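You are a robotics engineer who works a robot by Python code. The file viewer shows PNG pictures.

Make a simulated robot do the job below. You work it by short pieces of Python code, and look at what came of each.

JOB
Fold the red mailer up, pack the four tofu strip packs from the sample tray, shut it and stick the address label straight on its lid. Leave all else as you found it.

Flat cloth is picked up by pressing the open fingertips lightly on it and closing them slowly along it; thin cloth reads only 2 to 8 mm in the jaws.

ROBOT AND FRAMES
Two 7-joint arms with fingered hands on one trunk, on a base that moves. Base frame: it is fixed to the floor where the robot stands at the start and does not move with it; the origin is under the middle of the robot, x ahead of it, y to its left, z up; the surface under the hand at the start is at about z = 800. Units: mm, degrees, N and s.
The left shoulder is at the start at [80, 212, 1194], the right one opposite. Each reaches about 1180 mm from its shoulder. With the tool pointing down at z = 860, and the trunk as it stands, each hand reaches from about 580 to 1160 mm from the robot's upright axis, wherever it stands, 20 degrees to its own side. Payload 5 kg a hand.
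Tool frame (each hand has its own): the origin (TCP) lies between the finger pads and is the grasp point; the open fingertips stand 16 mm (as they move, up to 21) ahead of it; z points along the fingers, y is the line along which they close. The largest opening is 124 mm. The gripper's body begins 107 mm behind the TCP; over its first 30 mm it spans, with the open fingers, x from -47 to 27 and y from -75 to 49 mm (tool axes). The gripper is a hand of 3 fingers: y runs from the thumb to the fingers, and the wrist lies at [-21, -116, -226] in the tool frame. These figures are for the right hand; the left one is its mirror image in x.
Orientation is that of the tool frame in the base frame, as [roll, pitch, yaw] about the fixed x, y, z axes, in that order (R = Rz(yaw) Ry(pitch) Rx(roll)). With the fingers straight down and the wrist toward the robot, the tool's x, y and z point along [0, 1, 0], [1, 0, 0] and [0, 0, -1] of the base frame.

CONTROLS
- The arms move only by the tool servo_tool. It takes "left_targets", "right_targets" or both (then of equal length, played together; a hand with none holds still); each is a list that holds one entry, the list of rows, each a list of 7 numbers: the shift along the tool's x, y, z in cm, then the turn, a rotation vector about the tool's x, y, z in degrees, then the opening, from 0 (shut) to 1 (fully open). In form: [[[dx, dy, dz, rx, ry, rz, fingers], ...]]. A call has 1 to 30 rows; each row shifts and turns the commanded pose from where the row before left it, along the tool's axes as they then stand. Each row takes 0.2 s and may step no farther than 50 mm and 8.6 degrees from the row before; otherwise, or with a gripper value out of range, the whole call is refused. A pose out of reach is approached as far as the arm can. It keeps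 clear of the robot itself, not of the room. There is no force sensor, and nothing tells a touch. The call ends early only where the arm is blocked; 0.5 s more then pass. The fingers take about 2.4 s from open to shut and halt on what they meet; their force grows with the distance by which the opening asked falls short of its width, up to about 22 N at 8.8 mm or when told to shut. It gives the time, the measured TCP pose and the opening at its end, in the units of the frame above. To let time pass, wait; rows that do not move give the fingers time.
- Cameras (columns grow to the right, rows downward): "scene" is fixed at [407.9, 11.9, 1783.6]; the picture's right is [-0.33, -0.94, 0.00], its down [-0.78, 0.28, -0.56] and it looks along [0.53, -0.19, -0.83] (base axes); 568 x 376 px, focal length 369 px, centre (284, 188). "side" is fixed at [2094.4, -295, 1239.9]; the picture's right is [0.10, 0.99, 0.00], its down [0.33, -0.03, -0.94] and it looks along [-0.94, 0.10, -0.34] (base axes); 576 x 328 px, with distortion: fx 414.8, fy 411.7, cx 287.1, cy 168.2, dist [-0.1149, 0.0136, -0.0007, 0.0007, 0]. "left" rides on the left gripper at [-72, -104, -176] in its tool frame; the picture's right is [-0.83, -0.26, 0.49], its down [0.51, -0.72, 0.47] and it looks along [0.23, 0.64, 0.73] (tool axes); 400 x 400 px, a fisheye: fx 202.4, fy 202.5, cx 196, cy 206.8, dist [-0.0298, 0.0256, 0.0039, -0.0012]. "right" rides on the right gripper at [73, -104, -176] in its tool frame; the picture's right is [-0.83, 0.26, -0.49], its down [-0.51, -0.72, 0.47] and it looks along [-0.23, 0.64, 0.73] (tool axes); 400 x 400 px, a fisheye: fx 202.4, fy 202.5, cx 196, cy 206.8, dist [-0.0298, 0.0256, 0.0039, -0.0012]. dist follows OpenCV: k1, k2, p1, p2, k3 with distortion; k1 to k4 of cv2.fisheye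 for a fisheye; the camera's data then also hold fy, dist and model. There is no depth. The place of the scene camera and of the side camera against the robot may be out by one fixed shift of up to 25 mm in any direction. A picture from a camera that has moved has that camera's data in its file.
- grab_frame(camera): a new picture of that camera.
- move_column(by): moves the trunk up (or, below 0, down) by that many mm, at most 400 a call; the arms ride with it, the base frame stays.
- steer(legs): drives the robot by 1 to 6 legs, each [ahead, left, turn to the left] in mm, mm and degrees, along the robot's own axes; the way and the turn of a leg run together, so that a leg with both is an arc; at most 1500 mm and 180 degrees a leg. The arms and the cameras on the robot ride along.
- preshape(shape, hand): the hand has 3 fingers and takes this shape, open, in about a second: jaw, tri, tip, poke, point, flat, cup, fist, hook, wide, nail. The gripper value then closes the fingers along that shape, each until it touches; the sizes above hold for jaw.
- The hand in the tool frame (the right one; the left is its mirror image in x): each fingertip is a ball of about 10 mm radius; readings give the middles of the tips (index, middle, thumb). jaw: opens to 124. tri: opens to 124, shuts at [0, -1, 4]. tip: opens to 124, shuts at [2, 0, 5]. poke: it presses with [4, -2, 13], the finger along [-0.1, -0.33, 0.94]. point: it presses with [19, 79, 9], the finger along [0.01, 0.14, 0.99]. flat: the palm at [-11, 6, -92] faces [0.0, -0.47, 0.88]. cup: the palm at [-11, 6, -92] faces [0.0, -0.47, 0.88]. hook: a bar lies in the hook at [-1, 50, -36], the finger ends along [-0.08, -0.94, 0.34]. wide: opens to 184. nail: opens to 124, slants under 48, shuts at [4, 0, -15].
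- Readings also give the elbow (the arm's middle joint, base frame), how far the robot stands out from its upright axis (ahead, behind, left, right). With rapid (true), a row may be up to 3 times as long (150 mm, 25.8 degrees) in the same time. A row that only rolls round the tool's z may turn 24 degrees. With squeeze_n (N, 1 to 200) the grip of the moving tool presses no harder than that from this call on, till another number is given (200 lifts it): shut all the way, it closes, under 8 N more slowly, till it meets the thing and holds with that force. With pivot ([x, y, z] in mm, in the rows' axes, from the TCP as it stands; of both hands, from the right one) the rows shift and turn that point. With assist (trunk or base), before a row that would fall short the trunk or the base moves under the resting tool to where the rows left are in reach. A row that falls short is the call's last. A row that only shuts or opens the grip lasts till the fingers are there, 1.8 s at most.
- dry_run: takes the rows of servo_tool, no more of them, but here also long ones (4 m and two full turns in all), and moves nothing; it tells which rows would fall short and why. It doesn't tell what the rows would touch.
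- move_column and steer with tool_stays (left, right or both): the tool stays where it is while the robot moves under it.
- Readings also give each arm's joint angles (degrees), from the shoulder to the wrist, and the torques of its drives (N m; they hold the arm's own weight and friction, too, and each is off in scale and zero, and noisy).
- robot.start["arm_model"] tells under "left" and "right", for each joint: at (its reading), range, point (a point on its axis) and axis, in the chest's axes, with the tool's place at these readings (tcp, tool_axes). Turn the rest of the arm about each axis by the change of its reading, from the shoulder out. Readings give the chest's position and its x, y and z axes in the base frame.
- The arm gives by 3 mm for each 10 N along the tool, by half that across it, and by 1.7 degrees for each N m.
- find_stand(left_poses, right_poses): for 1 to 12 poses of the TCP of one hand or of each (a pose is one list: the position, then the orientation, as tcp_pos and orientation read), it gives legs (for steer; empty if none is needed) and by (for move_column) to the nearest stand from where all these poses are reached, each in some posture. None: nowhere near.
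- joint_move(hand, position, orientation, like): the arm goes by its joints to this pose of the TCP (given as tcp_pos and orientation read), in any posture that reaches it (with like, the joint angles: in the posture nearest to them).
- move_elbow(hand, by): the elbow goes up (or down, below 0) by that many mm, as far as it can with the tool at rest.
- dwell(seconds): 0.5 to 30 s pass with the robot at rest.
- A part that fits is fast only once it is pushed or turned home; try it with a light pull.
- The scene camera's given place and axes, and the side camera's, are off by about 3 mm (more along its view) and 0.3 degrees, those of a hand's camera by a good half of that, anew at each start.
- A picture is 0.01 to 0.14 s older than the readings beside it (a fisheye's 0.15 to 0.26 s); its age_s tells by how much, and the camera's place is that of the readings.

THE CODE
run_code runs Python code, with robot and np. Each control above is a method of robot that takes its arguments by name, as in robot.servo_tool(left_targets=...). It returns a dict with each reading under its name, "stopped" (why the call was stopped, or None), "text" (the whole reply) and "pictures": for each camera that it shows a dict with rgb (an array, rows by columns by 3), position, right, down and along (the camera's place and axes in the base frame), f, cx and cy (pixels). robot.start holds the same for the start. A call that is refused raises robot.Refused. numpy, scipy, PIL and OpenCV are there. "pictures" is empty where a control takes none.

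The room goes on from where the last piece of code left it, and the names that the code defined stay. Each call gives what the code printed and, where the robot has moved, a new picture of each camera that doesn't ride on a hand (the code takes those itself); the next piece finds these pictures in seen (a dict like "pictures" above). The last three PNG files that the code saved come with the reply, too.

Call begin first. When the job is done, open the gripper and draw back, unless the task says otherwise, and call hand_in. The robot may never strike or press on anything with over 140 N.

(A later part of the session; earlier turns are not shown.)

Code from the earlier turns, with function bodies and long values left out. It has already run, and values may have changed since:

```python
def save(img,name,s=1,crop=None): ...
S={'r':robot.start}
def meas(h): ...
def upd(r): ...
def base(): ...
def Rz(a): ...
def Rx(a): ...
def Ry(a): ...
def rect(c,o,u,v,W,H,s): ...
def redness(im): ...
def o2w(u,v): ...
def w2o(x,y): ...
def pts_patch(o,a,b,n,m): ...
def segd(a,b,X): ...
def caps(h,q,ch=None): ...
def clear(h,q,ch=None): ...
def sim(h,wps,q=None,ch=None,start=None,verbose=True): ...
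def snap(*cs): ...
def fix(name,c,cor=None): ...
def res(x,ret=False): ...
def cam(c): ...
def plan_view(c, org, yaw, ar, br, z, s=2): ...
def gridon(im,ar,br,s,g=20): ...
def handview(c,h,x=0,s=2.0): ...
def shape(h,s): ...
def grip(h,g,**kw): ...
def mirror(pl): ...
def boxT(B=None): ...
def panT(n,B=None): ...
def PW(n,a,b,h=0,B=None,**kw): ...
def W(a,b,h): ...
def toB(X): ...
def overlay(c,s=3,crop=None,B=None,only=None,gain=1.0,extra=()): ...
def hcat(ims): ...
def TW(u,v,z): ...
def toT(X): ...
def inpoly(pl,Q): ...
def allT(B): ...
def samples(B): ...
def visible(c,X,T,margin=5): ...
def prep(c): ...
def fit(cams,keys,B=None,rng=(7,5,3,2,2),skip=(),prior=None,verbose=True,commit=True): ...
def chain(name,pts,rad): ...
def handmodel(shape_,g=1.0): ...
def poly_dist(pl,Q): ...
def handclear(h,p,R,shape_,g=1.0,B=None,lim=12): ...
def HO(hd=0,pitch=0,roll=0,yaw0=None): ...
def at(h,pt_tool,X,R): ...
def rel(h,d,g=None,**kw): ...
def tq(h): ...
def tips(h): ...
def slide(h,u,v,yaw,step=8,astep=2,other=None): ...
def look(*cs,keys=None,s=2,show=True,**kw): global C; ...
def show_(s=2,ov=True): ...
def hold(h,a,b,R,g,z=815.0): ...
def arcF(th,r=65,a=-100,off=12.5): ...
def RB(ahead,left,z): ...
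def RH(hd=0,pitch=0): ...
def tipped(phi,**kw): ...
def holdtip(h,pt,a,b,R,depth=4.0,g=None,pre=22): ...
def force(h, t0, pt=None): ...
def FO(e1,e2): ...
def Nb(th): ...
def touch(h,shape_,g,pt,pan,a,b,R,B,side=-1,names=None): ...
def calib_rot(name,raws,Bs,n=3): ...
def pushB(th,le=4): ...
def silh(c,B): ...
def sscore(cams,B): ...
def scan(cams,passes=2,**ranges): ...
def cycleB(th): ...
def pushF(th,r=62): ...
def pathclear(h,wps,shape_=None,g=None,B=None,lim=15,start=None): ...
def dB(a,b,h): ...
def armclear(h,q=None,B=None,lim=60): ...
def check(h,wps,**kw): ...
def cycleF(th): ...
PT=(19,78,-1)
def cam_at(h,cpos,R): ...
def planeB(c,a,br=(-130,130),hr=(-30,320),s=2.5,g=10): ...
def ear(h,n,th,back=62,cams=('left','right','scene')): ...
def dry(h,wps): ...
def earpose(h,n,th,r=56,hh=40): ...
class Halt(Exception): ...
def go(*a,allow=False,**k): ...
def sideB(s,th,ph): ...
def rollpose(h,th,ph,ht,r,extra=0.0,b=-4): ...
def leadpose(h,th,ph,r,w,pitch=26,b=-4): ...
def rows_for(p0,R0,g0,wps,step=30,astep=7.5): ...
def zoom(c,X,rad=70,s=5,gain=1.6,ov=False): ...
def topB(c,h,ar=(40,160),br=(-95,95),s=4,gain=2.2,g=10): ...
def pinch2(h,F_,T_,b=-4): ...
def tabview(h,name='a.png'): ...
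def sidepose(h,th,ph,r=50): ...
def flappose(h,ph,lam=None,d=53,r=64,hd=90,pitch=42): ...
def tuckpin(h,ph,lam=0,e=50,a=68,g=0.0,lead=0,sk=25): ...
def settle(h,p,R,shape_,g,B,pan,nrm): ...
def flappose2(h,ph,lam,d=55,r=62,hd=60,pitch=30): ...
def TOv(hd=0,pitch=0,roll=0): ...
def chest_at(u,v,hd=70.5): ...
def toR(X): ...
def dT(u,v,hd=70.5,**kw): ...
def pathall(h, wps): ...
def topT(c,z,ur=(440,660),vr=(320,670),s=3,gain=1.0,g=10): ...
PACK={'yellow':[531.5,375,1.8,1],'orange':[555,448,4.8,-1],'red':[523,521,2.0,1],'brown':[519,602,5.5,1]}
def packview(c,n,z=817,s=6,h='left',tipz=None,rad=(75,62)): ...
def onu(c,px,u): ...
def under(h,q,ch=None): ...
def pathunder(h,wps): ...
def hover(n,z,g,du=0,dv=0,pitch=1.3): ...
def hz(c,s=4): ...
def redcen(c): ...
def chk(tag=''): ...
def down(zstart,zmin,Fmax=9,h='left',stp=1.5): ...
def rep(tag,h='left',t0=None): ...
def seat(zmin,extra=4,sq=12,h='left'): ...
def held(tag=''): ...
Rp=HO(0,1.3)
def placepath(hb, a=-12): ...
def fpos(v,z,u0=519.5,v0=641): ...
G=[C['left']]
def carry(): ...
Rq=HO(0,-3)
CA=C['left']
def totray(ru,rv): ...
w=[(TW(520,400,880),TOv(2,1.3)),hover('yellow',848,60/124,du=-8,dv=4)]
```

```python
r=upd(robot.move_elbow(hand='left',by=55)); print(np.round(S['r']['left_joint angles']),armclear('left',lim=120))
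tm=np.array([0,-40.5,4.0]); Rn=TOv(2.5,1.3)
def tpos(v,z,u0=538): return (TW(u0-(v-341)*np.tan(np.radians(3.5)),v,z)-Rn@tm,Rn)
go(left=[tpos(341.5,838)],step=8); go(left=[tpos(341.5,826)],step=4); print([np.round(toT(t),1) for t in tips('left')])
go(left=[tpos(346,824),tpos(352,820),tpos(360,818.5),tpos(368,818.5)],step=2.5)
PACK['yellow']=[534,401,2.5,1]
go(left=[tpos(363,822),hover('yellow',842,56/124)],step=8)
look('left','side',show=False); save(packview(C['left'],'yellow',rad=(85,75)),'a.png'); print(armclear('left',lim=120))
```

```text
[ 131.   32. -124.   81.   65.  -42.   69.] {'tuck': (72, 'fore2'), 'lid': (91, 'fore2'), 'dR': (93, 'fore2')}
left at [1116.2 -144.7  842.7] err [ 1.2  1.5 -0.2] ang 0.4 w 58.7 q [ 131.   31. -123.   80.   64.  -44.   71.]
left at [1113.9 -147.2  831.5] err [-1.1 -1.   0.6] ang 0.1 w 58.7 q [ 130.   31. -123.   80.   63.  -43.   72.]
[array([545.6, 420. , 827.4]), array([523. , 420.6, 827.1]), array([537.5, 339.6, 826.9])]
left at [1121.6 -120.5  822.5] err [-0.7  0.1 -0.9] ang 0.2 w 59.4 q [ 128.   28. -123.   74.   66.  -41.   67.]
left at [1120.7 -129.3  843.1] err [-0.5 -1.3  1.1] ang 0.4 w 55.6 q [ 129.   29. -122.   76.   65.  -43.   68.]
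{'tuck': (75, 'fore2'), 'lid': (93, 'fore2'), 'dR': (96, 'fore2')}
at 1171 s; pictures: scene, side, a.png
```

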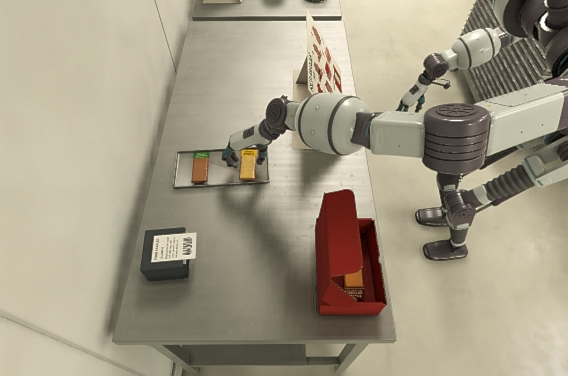

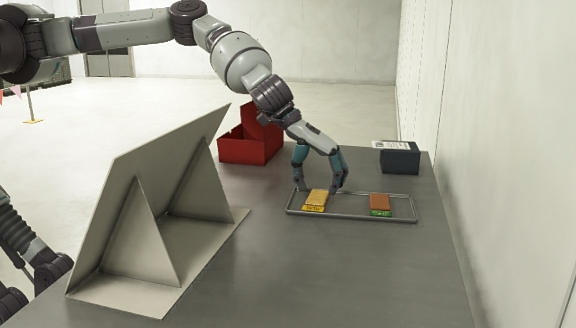

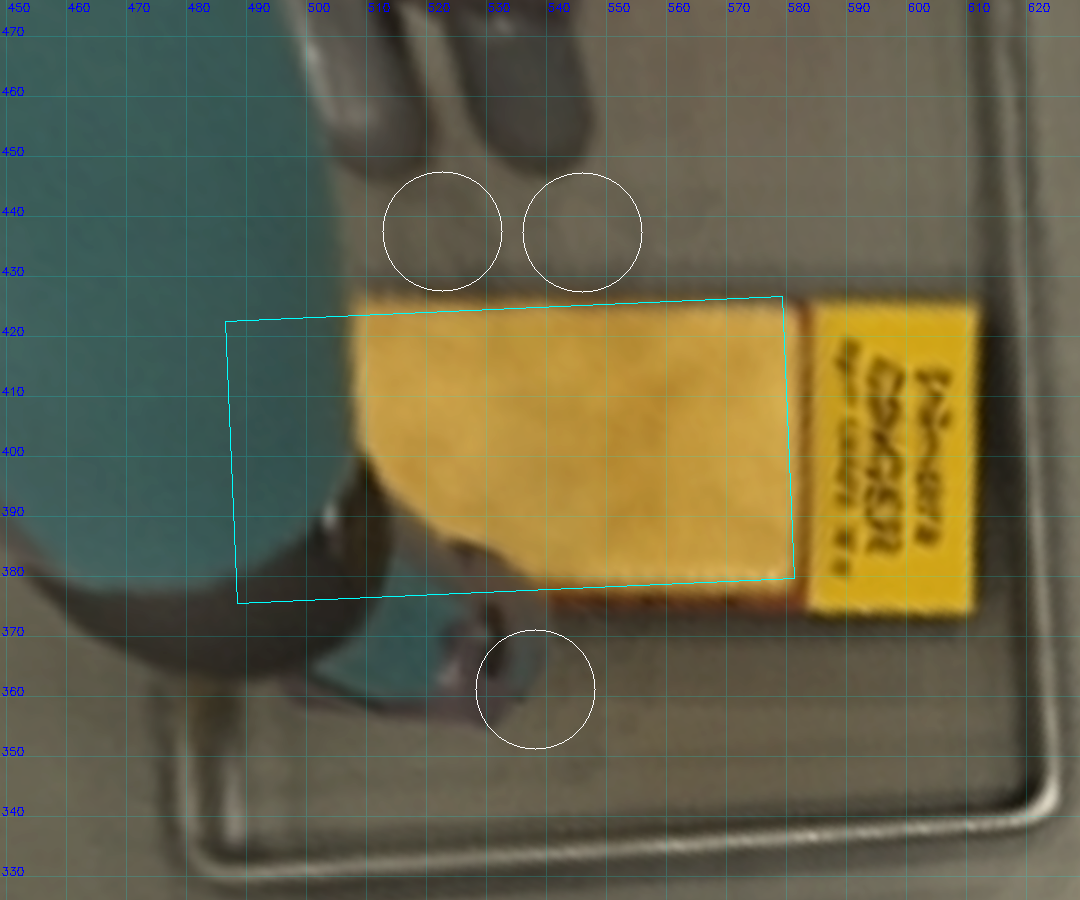

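```python
PACK['yellow']=[535.5,402.5,-1,1]
rel('left',(0,0,30),step=10); dT(715,-480)
w=[hover('yellow',870,56/124),hover('yellow',842,56/124)]; pathall('left',w+[hover('yellow',820,0.4),hover('brown',828,0.4)]); go(left=w,step=15)
look('left','side',show=False); save(packview(C['left'],'yellow',rad=(85,62),s=5),'a.png'); save(topT(C['left'],817,(440,660),(380,660),3.2),'b.png')
```

```text
base [ 720. -480.] 70.8 []
left arm-box [('tuck', (54, 'fore2')), ('lid', (66, 'fore2'))] room {'card': (48, 'cam'), 'wall': (98, 'fing'), 'disp': (199, 'hand'), 'table': (84, 'hand')} hand-box {'TABLE': (4.5, 'indexT', 2)} | every row is in reach
left at [1122.9 -126.4  835.4] err [-0.2  0.8 -6.6] ang 0.2 w 55.8 q [ 132.   37. -124.   91.   58.  -44.   74.]
at 1176 s; pictures: scene, side, a.png, b.png
```

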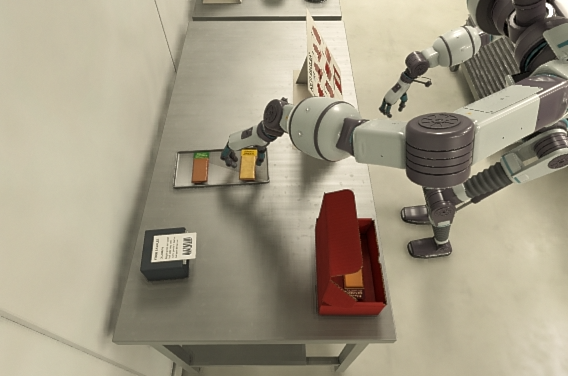

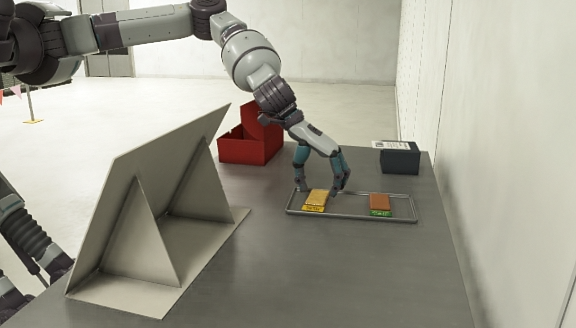

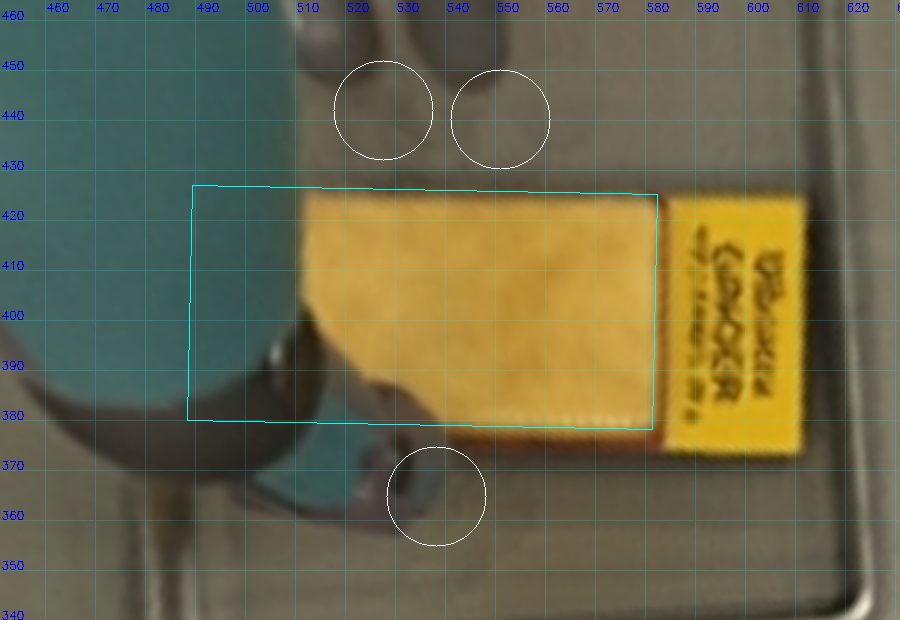

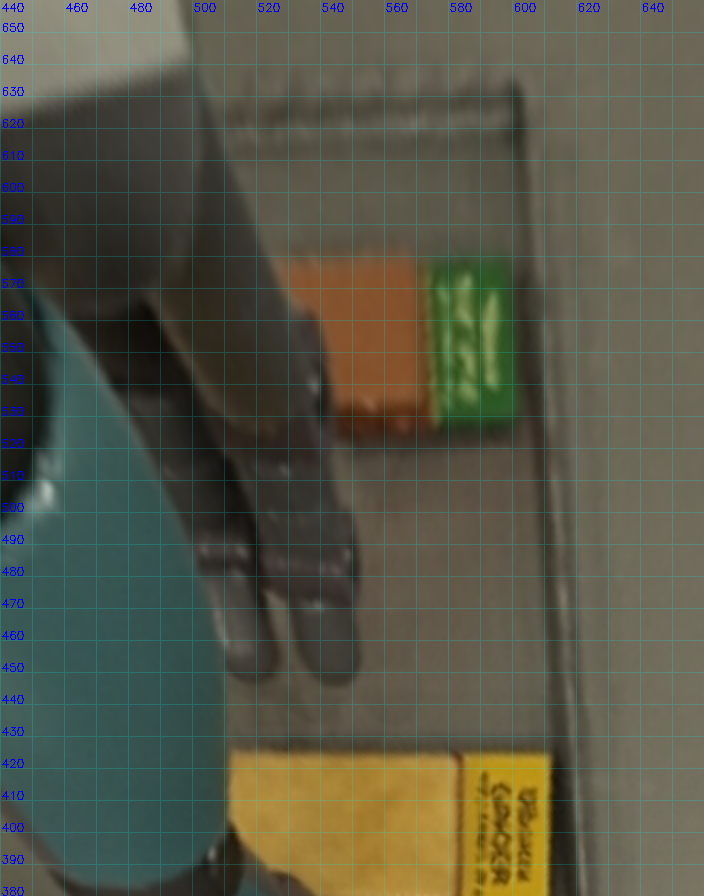

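```python
PACK['yellow']=[535.3,401.5,-0.6,1]
go(left=[hover('yellow',833,55/124)],step=6); go(left=[hover('yellow',824,55/124)],step=4); t0=seat(812,extra=2,sq=10); zc=meas('left')[0][2]
rel('left',(0,0,14),step=4); t1=S['r']['clock']; held('lift')
PACK['yellow']=[525,556.5,4,1]
p=toT(meas('left')[0]); w=[(TW(p[0],p[1],839),None),hover('yellow',839,0.)]
go(left=w,step=16); held('over'); go(left=[hover('yellow',834,0.)],step=3); held('on'); print(grip('left',54/124,squeeze_n=200))
look('left','side',show=False); save(packview(C['left'],'yellow',z=830.5,rad=(85,62),s=5),'b.png')
go(left=[hover('yellow',827.8,54/124,dv=-1)],step=2); rep('deep'); print(grip('left',0,squeeze_n=11)); upd(robot.dwell(seconds=0.5)); rep('closed')
rel('left',(0,0,18),step=4); t1=S['r']['clock']; held('lift')
look('left','side',show=False); G=[C['left']]; save(hcat([hz(C['left'],5),zoom(C['side'],meas('left')[0],35,9,1.3)]),'a.png')
```

```text
left at [1121.1 -127.6  833.1] err [-1.5  0.4  0.1] ang 0.6 w 55.2 q [ 131.   37. -124.   92.   56.  -43.   75.]
left at [1123.9 -127.8  826.9] err [1.3 0.2 2.9] ang 0.4 w 55.2 q [ 130.   37. -124.   91.   56.  -44.   76.]
floor cmd 814.0 meas 820.5 F [  1.2   0.9 -10.5] tips [816.2 815.8 816.5] w 54.2
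closed cmd 814.0 meas 821.4 F [  2.4   3.9 -10.5] tips [816.8 816.1 816.5] w 43.0
pressed cmd 812.0 meas 821.3 F [  3.2   4.9 -14.1] tips [816.7 816.  816.4] w 43.0
squeezed cmd 812.0 meas 821.3 F [  1.9   3.6 -12.3] tips [816.7 816.  816.4] w 43.0
lift t+0 w 42.5
left at [1163.5   23.3  837.4] err [-1.2  1.6 -1.6] ang 0.2 w 42.6 q [ 124.   23. -119.   56.   78.  -40.   52.]
over t+3 w 42.6
left at [1165.3   20.5  833.9] err [ 0.6 -1.2 -0.1] ang 0.2 w 42.6 q [ 124.   23. -119.   57.   77.  -40.   52.]
on t+4 w 42.6
53.0
left at [1163.9   21.9  828.7] err [-0.5  1.2  0.9] ang 0.4 w 52.6 q [ 124.   23. -119.   56.   76.  -40.   53.]
deep cmd 827.8 meas 828.7 F None tips [824.4 825.3 823.2] w 52.6
45.2
closed cmd 827.8 meas 828.2 F None tips [823.6 823.5 823.8] w 43.8
lift t+0 w 43.8
at 1194 s; pictures: scene, side, b.png, a.png
```

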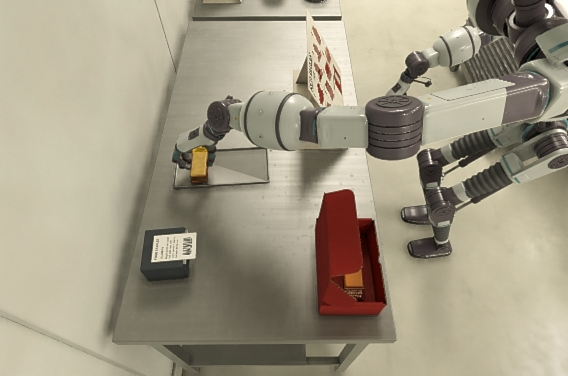

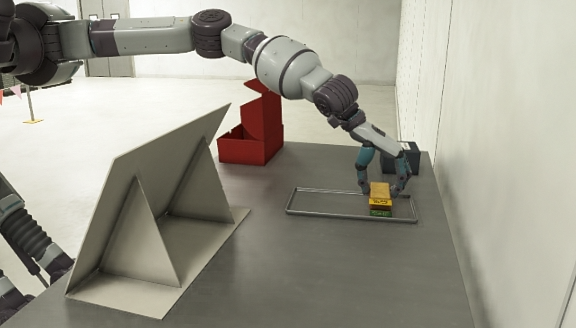

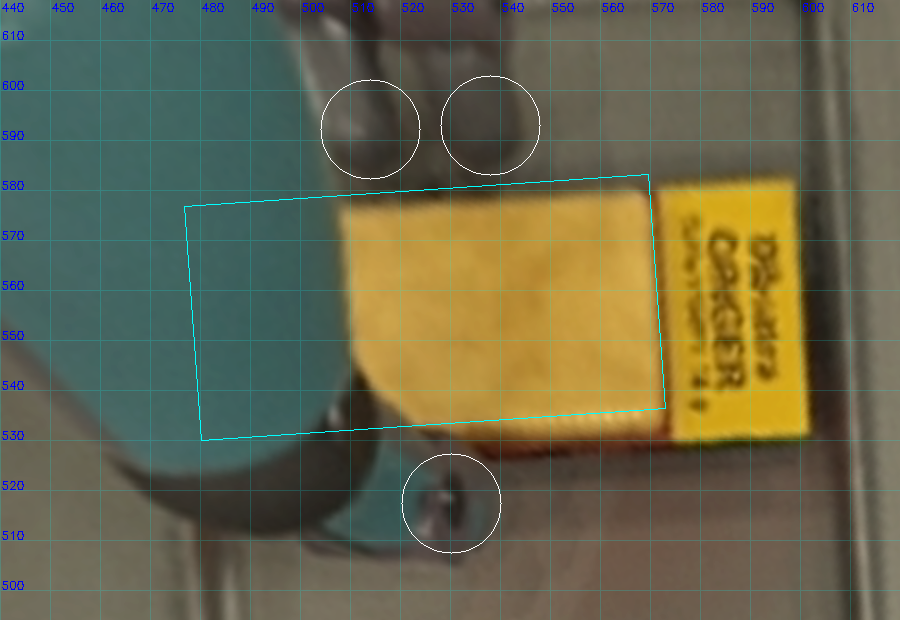

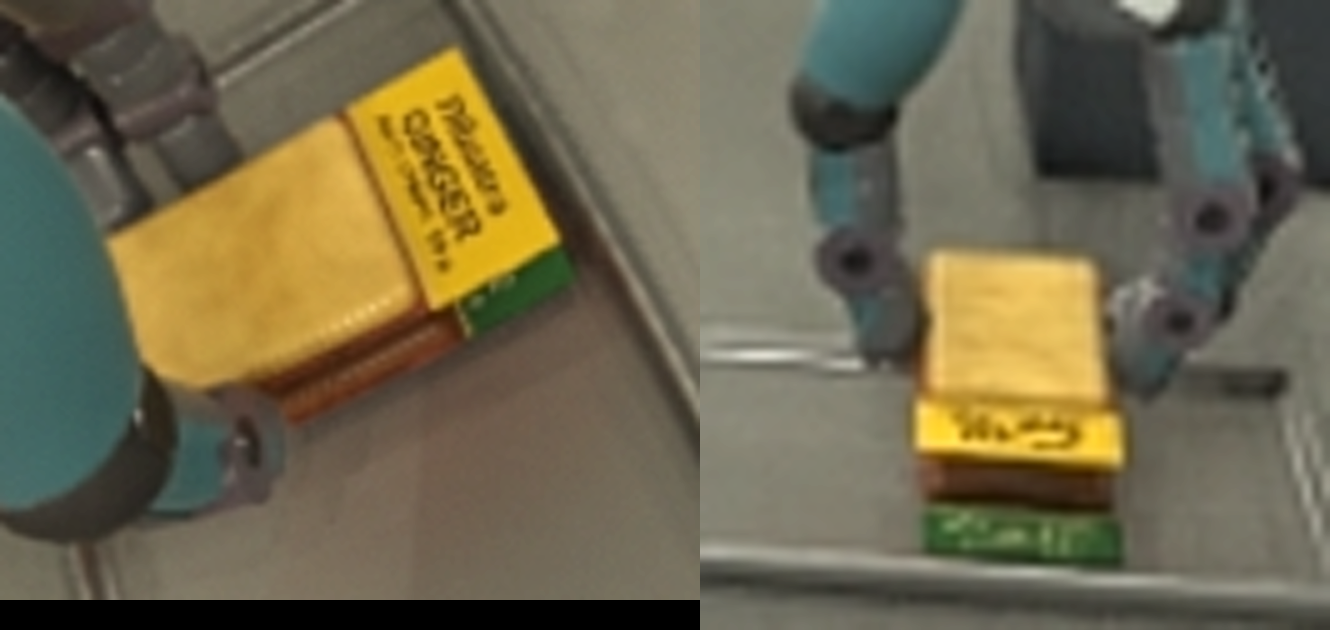

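```python
def place(hh,a=-8,b=-18.5,pitch=-1):
    Rq=HO(0,pitch); w=[(W(a,-22,108),Rp),(W(a,b,hh+35),Rq),(W(a,b,hh),Rq)]; print(pathclear('left',w,'tri',50/124))
    go(left=w[:2],step=15,quiet=True); held(); go(left=w[2:],step=7); held(); print(toB(meas('left')[0]))
    print(grip('left',50/124,squeeze_n=200)); look('left',show=False); CA=C['left']
    go(left=[(W(a,b,hh+30),Rq),(W(a,-22,108),HO(0,0)),(W(-50,-90,130),HO(0,0))],step=14,quiet=True)
    look('left','scene','side',keys=['x','y','yaw','lid'],show=False)
    save(hcat([overlay(CA,2,only=[]),overlay(C['left'],2,only=[])]),'a.png'); save(topB(C['left'],hh+1,(-120,120),(-90,90),4,1.3),'b.png')
carry(); look('left','scene','side',keys=['x','y','yaw','lid'],show=False); place(39.5)
```

```text
up t+3 w 43.8
base [ 631. -540.] 70.9 []
base [ 628. -630.] 70.7 []
back t+6 w 43.8
in t+10 w 43.8
base [ 351. -623.] 70.6 []
left t+14 w 44.2
fit x=694.4(0.2) y=-280.2(0.2) yaw=-19.2(0.1) lid=3.9(0.1) n 1520 med 0.50 | T [184.6 115.  803.5]
{'lid': (10.8, 'mid', 1), 'F': (3.3, 'thumb', 2), 'B': (13.3, 'mid', 2)}
 t+16 w 44.3
left at [ 683.1 -296.   843.6] err [ 2.3 -0.9  0.6] ang 0.5 w 44.3 q [ 136.   48. -124.  117.   48.  -57.   88.]
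 t+18 w 44.3
[ -5.5 -18.6  40.1]
49.4
fit x=695.2(0.3) y=-279.8(0.3) yaw=-19.5(0.1) lid=4.1(0.2) n 1633 med 0.58 | T [185.2 115.7 803.5]
at 1217 s; pictures: scene, side, a.png, b.png
```

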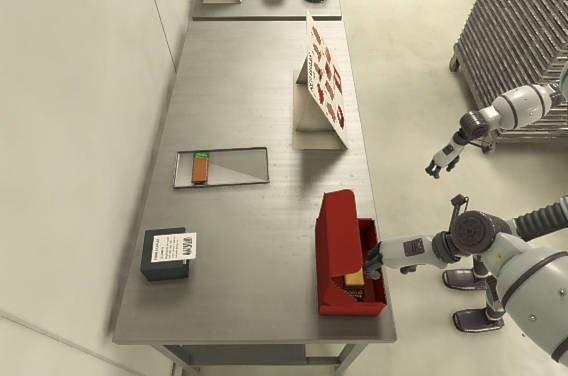

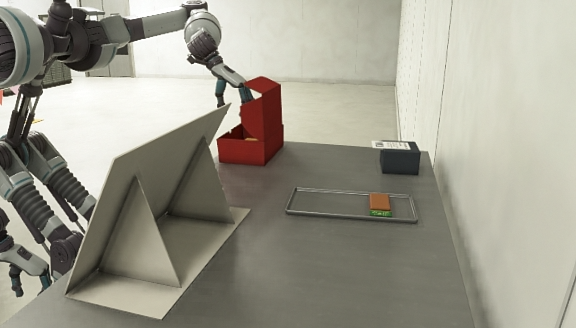

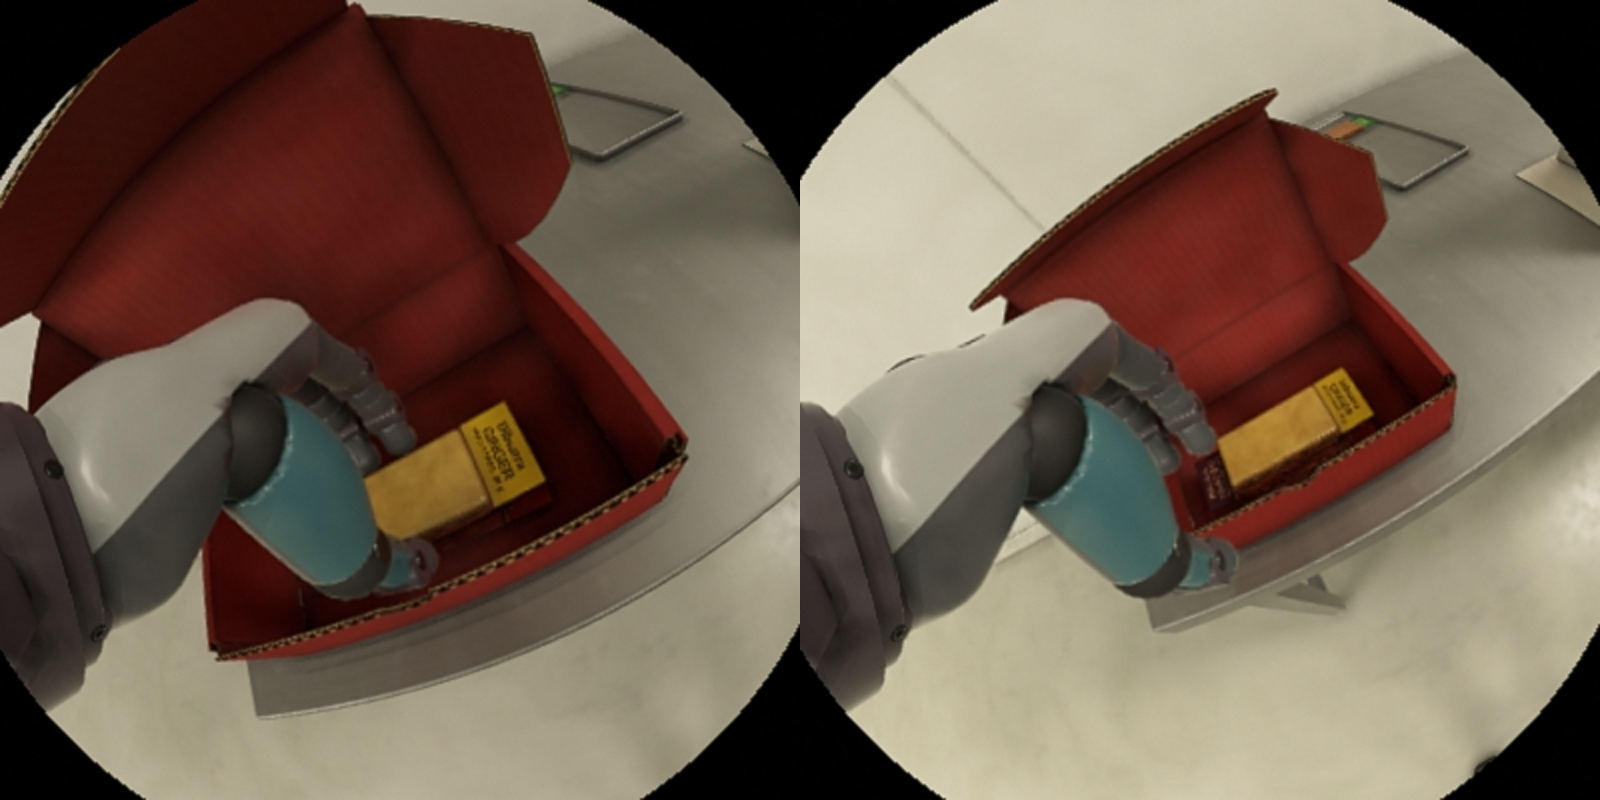

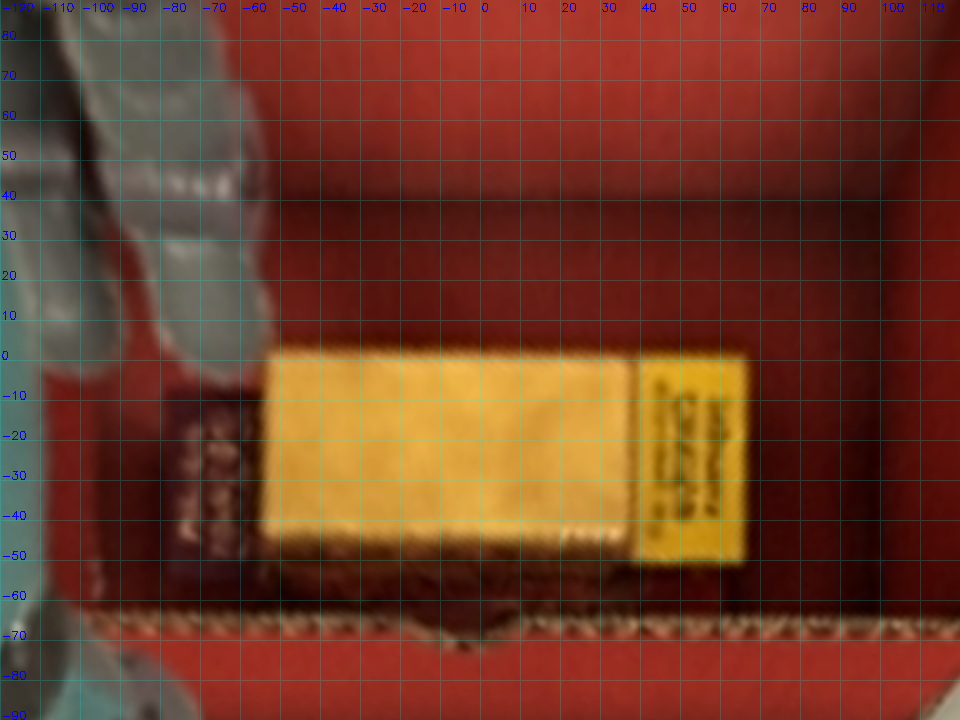

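```python
totray(720,-490); upd(robot.dwell(seconds=1.0))
PACK['brown']=[524.5,556.5,4,1]; PACK['c']=[512,340.3,3.8,1]
w=[hover('brown',880,56/124),hover('brown',842,56/124)]; pathall('left',w+[hover('brown',820,0.4),hover('c',840,0.4),hover('c',824,0.4)]); go(left=w,step=15)
look('left','side',show=False); save(packview(C['left'],'brown',rad=(85,62),s=5),'a.png')
```

```text
base [ 612. -635.] 71.0 []
left arm-box [('tuck', (103, 'fore2'))] room {'card': (91, 'cam'), 'wall': (310, 'fing'), 'disp': (299, 'hand'), 'table': (216, 'hand')} hand-box {} | every row is in reach
base [ 629. -540.] 70.6 []
base [ 724. -491.] 70.4 []
left arm-box [('tuck', (31, 'fore2')), ('dR', (57, 'fore2'))] room {'card': (6, 'cam'), 'wall': (98, 'fing'), 'disp': (197, 'hand'), 'table': (84, 'hand')} hand-box {'TABLE': (4.5, 'indexT', 2)} | every row is in reach
left at [1163.1   23.6  841.8] err [-1.1  1.8 -0.2] ang 0.3 w 54.3 q [ 122.   24. -112.   54.   76.  -42.   48.]
at 1233 s; pictures: scene, side, a.png
```

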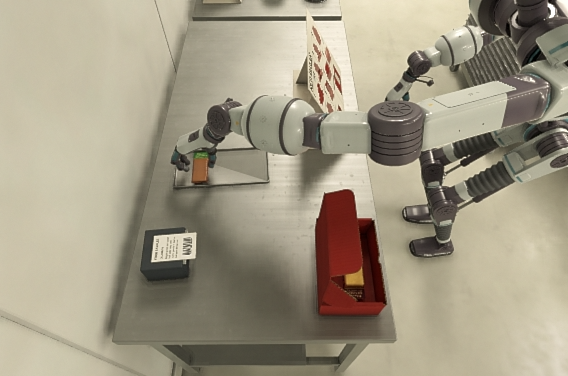

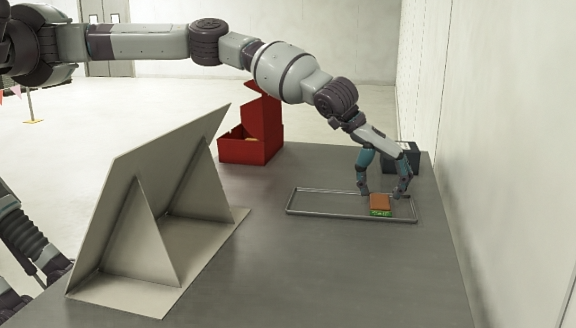

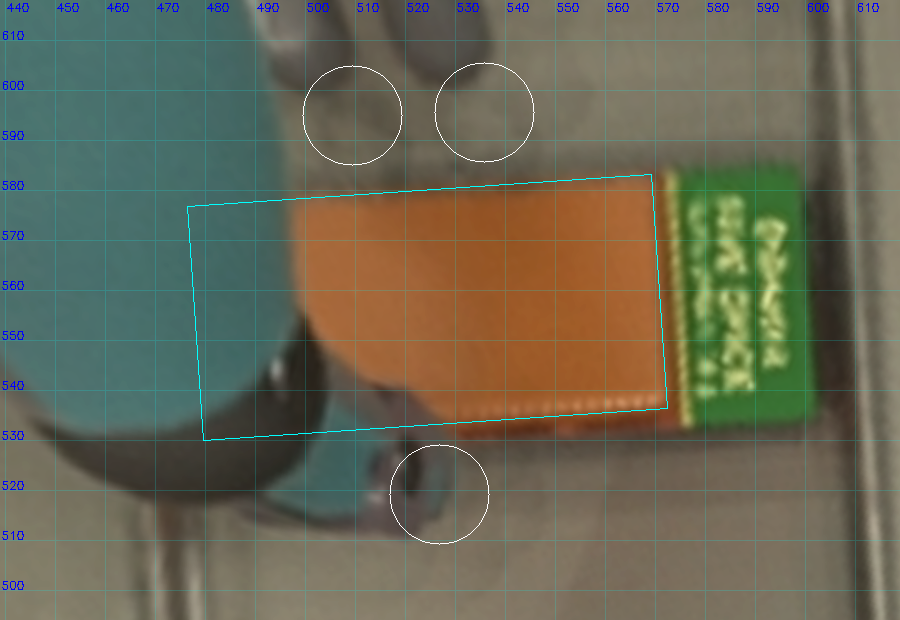

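```python
rel('left',(0,0,12),step=6); dT(700,-430); upd(robot.dwell(seconds=1.0))
PACK['brown']=[525.5,557,4,1]; PACK['c']=[491,629.5,3.8,1]
w=[hover('brown',842,56/124)]; pathall('left',w+[hover('brown',820,0.4),hover('c',836,0.4),hover('c',824,0.4)]); go(left=w,step=15)
look('left',show=False); save(packview(C['left'],'brown',rad=(85,100),s=4),'a.png')
```

```text
base [ 694. -430.] 70.7 []
left arm-box [('tuck', (54, 'upper')), ('lid', (62, 'fore'))] room {'card': (147, 'fore2'), 'wall': (26, 'fing'), 'disp': (166, 'hand'), 'table': (84, 'hand')} hand-box {'TABLE': (4.5, 'indexT', 1)} | every row is in reach
left at [1167.    22.1  842.1] err [1.7 0.1 0.1] ang 0.3 w 54.4 q [ 124.   28. -115.   70.   66.  -46.   63.]
at 1238 s; pictures: scene, side, a.png
```

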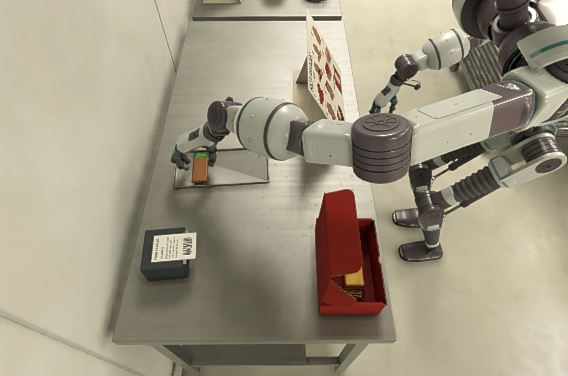

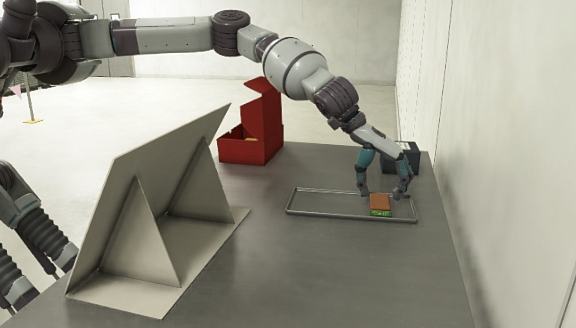

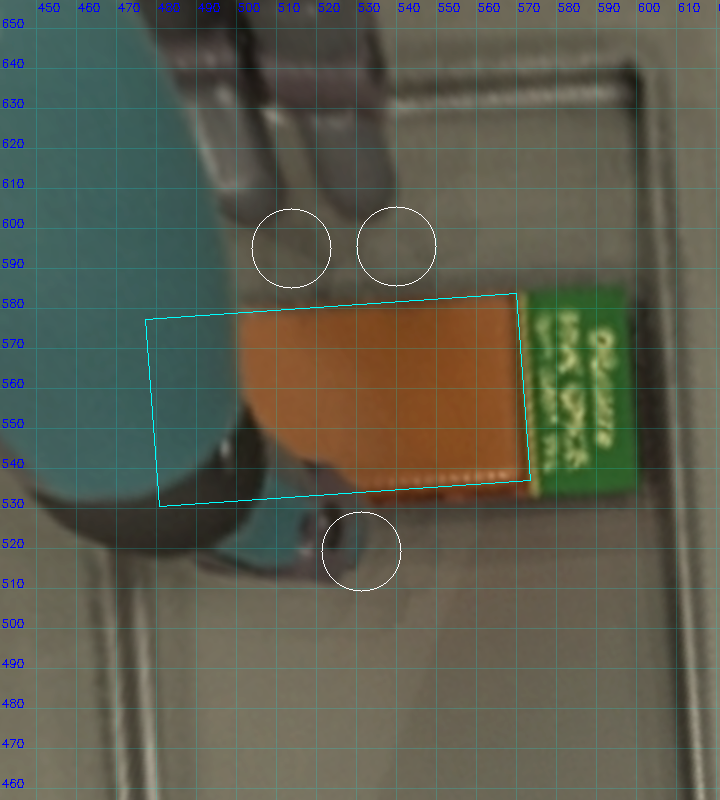

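```python
PACK['brown']=[524,557.3,3.6,1]
go(left=[hover('brown',833,55/124)],step=6); go(left=[hover('brown',824,55/124)],step=4); t0=seat(812,extra=2,sq=10)
rel('left',(0,0,14),step=4); t1=S['r']['clock']; held('lift')
p=toT(meas('left')[0]); w=[(TW(p[0],p[1],837),None),hover('c',837,0.)]
go(left=w,step=14); held('over'); go(left=[hover('c',830.5,0.)],step=3); held('on'); print(grip('left',53/124,squeeze_n=200))
look('left','side',show=False); save(hcat([packview(C['left'],'c',z=827.5,rad=(75,62),s=5),zoom(C['side'],meas('left')[0],35,9,1.3)]),'b.png')
```

```text
left at [1163.8   22.3  833.2] err [-0.2 -0.4  0.2] ang 0.4 w 54.5 q [ 124.   28. -115.   70.   65.  -45.   63.]
left at [1164.3   23.3  823.7] err [ 0.3  0.6 -0.3] ang 0.4 w 54.6 q [ 123.   28. -114.   69.   65.  -45.   63.]
floor cmd 816.0 meas 820.8 F [  2.6   4.  -10.4] tips [816.3 816.3 816.7] w 55.0
closed cmd 816.0 meas 819.9 F [ 1.8  4.4 -9.2] tips [814.4 815.  816.2] w 44.7
pressed cmd 814.0 meas 819.8 F [  1.2   3.4 -11.8] tips [815.  814.8 816. ] w 44.4
squeezed cmd 814.0 meas 819.6 F [  2.5   5.2 -11.9] tips [814.1 816.  816.1] w 44.9
lift t+0 w 44.2
left at [1155.5  102.   837.1] err [-1.5  0.2  0.1] ang 0.3 w 44.2 q [ 119.   22. -110.   49.   77.  -42.   43.]
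over t+2 w 44.2
left at [1158.6  101.6  830. ] err [ 1.6 -0.2 -0.5] ang 0.5 w 44.2 q [ 119.   22. -110.   49.   76.  -42.   43.]
on t+3 w 44.2
53.1
at 1251 s; pictures: scene, side, b.png
```

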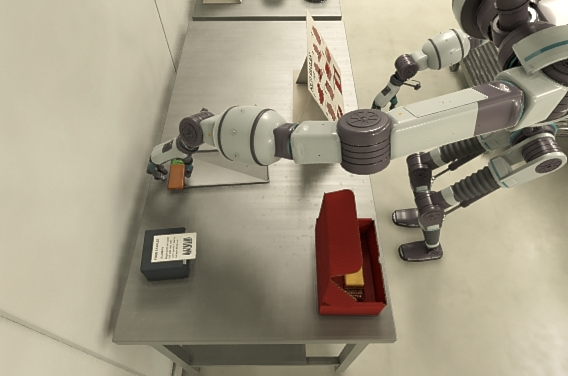

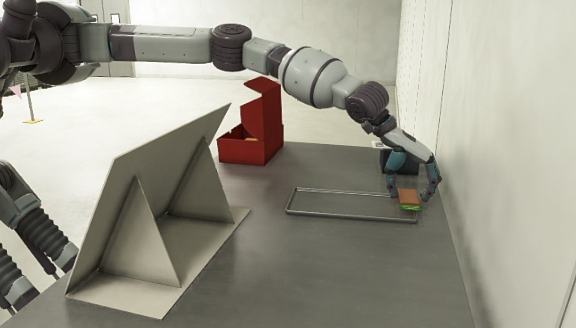

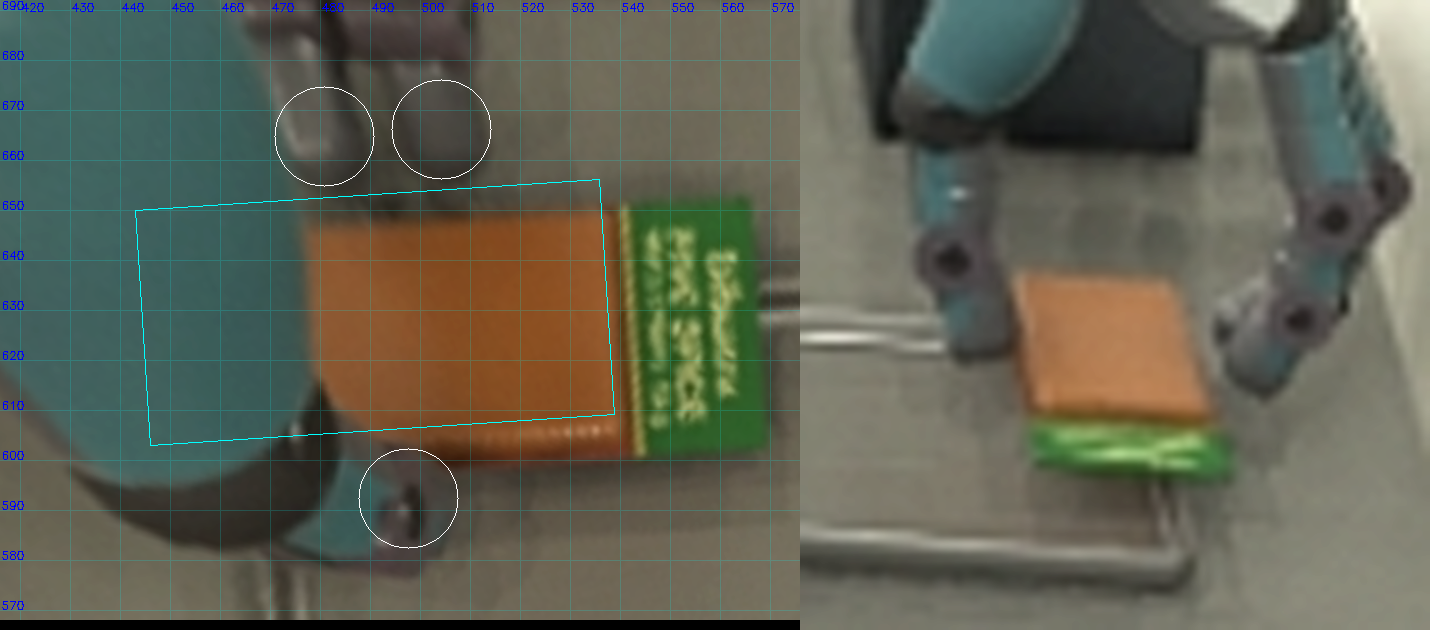

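```python
go(left=[hover('c',830,53/124,dv=-3)],step=2,quiet=True); go(left=[hover('c',823.5,53/124,dv=-3)],step=2); rep('deep'); print(grip('left',0,squeeze_n=11)); upd(robot.dwell(seconds=0.5)); rep('closed'); zg=meas('left')[0][2]
rel('left',(0,0,16),step=4); t1=S['r']['clock']; held('lift')
look('left','side',show=False); G=[C['left']]; save(hcat([hz(C['left'],5),zoom(C['side'],meas('left')[0],35,9,1.3)]),'a.png')
```

```text
left at [1155.8  100.6  824.3] err [-0.4  1.7  0.8] ang 0.3 w 53.1 q [ 118.   23. -110.   49.   76.  -42.   44.]
deep cmd 823.5 meas 824.3 F None tips [820.7 819.7 820.3] w 53.1
46.8
closed cmd 823.5 meas 824.1 F None tips [819.8 819.4 820.2] w 45.6
lift t+0 w 32.6
Traceback (most recent call last):
  File "code189", line 2, in <module>
    rel('left',(0,0,16),step=4); t1=S['r']['clock']; held('lift')
                                                     ~~~~^^^^^^^^
  File "code168", line 3, in held
    if w_<39: raise Halt('lost')
              ^^^^^^^^^^^^^^^^^^
Halt: lost
at 1256 s; pictures: scene, side
```

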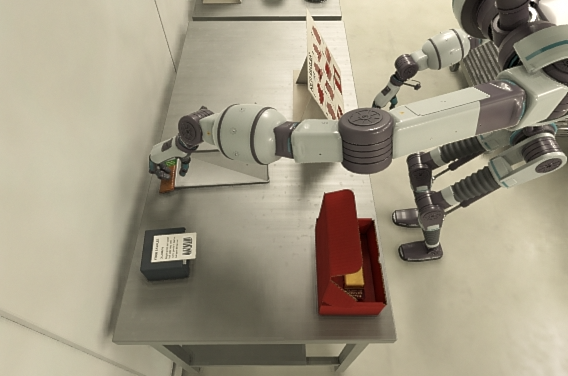

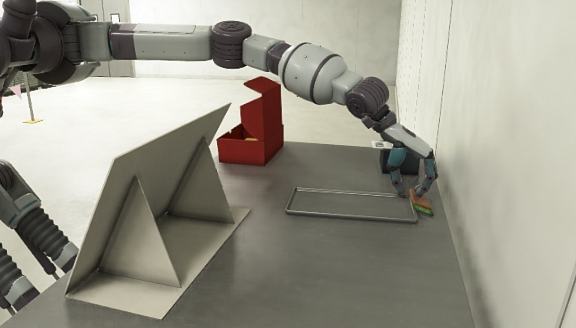

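```python
grip('left',56/124,squeeze_n=200); go(left=[(TW(470,625,862),TOv(3.8,1.3))],step=10)
look('left','side','scene',show=False); PACK['brown']=[491,655,3.8,1]
save(hcat([packview(C['left'],'brown',z=820,rad=(85,70),s=5),zoom(C['side'],TW(500,650,815),30,11,1.3)]),'a.png'); save(zoom(C['left'],TW(500,650,815),80,6,1.3),'b.png')
```

```text
left at [1135.5  105.   862.4] err [ 1.7 -0.1  0.4] ang 0.3 w 53.8 q [ 121.   25. -110.   51.   78.  -43.   42.]
at 1260 s; pictures: scene, side, a.png, b.png
```

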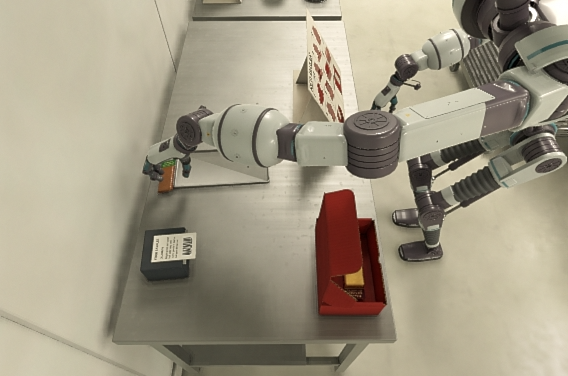

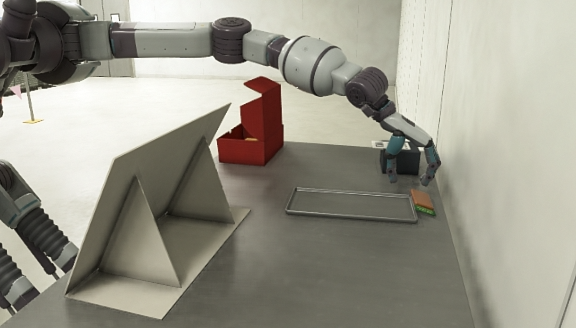

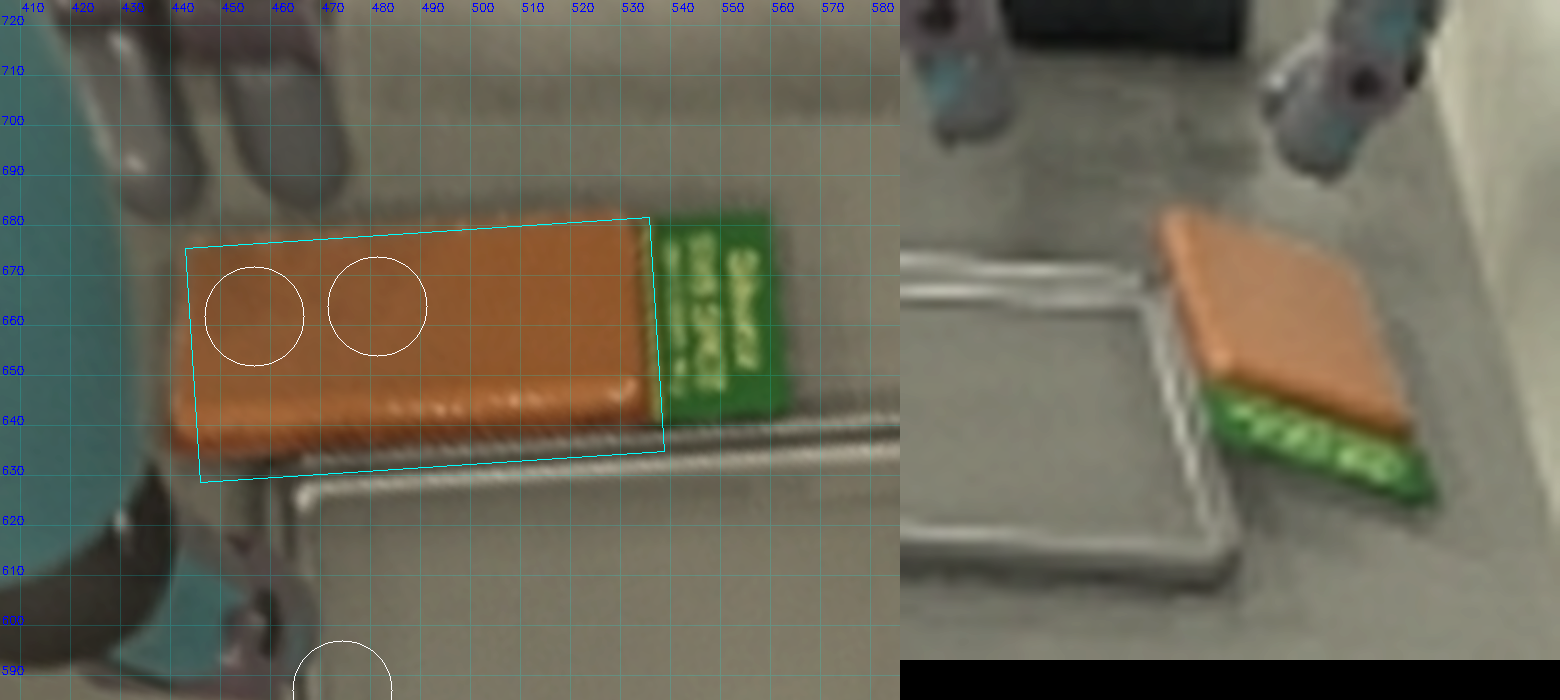

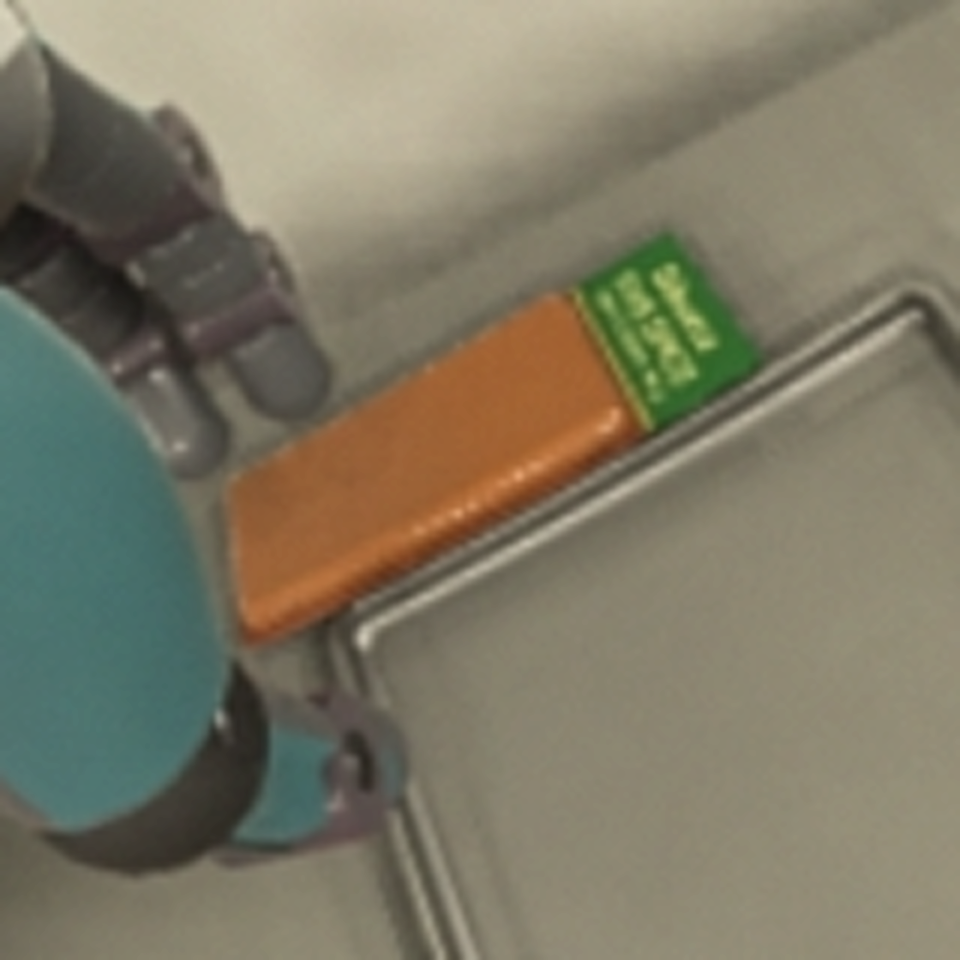

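```python
go(left=[(TW(480,590,885),TOv(3.8,-3))],step=15); shape('left','point'); print(S['r']['left_fingertips'])
Rn=TOv(3.8,-3)
def ipos(u,v,z): return (at('left',PT,TW(u,v,z),Rn),Rn)
w=[ipos(488,699,850),ipos(488,699,828)]; pathall('left',w+[ipos(488,699,814)]); go(left=w,step=12)
look('left','side',show=False); print([np.round(toT(t),1) for t in tips('left')])
save(hcat([packview(C['left'],'brown',z=814,rad=(85,70),s=5),zoom(C['side'],TW(500,670,830),30,11,1.3)]),'a.png')
```

```text
left at [1130.7   70.6  885.5] err [-0.8  1.8  0.5] ang 0.3 w 53.9 q [ 125.   28. -111.   58.   80.  -49.   44.]
[[-19.5, 79.5, -1.3], [14.5, -9.3, -66.8], [-24.0, 41.5, -33.6]]
left arm-box [('tuck', (46, 'upper')), ('lid', (54, 'fore'))] room {'card': (190, 'fore2'), 'wall': (34, 'fing'), 'disp': (146, 'hand'), 'table': (82, 'hand')} hand-box {'TABLE': (2.7, 'indexT', 2)} | every row is in reach
left at [1136.1   99.8  831.4] err [0.  0.8 0.3] ang 0.2 w 0.0 q [ 118.   23. -108.   46.   82.  -46.   36.]
[array([487.6, 699.9, 827.1]), array([459.6, 614.9, 902.1]), array([494.7, 660.9, 861.5])]
at 1265 s; pictures: scene, side, a.png
```

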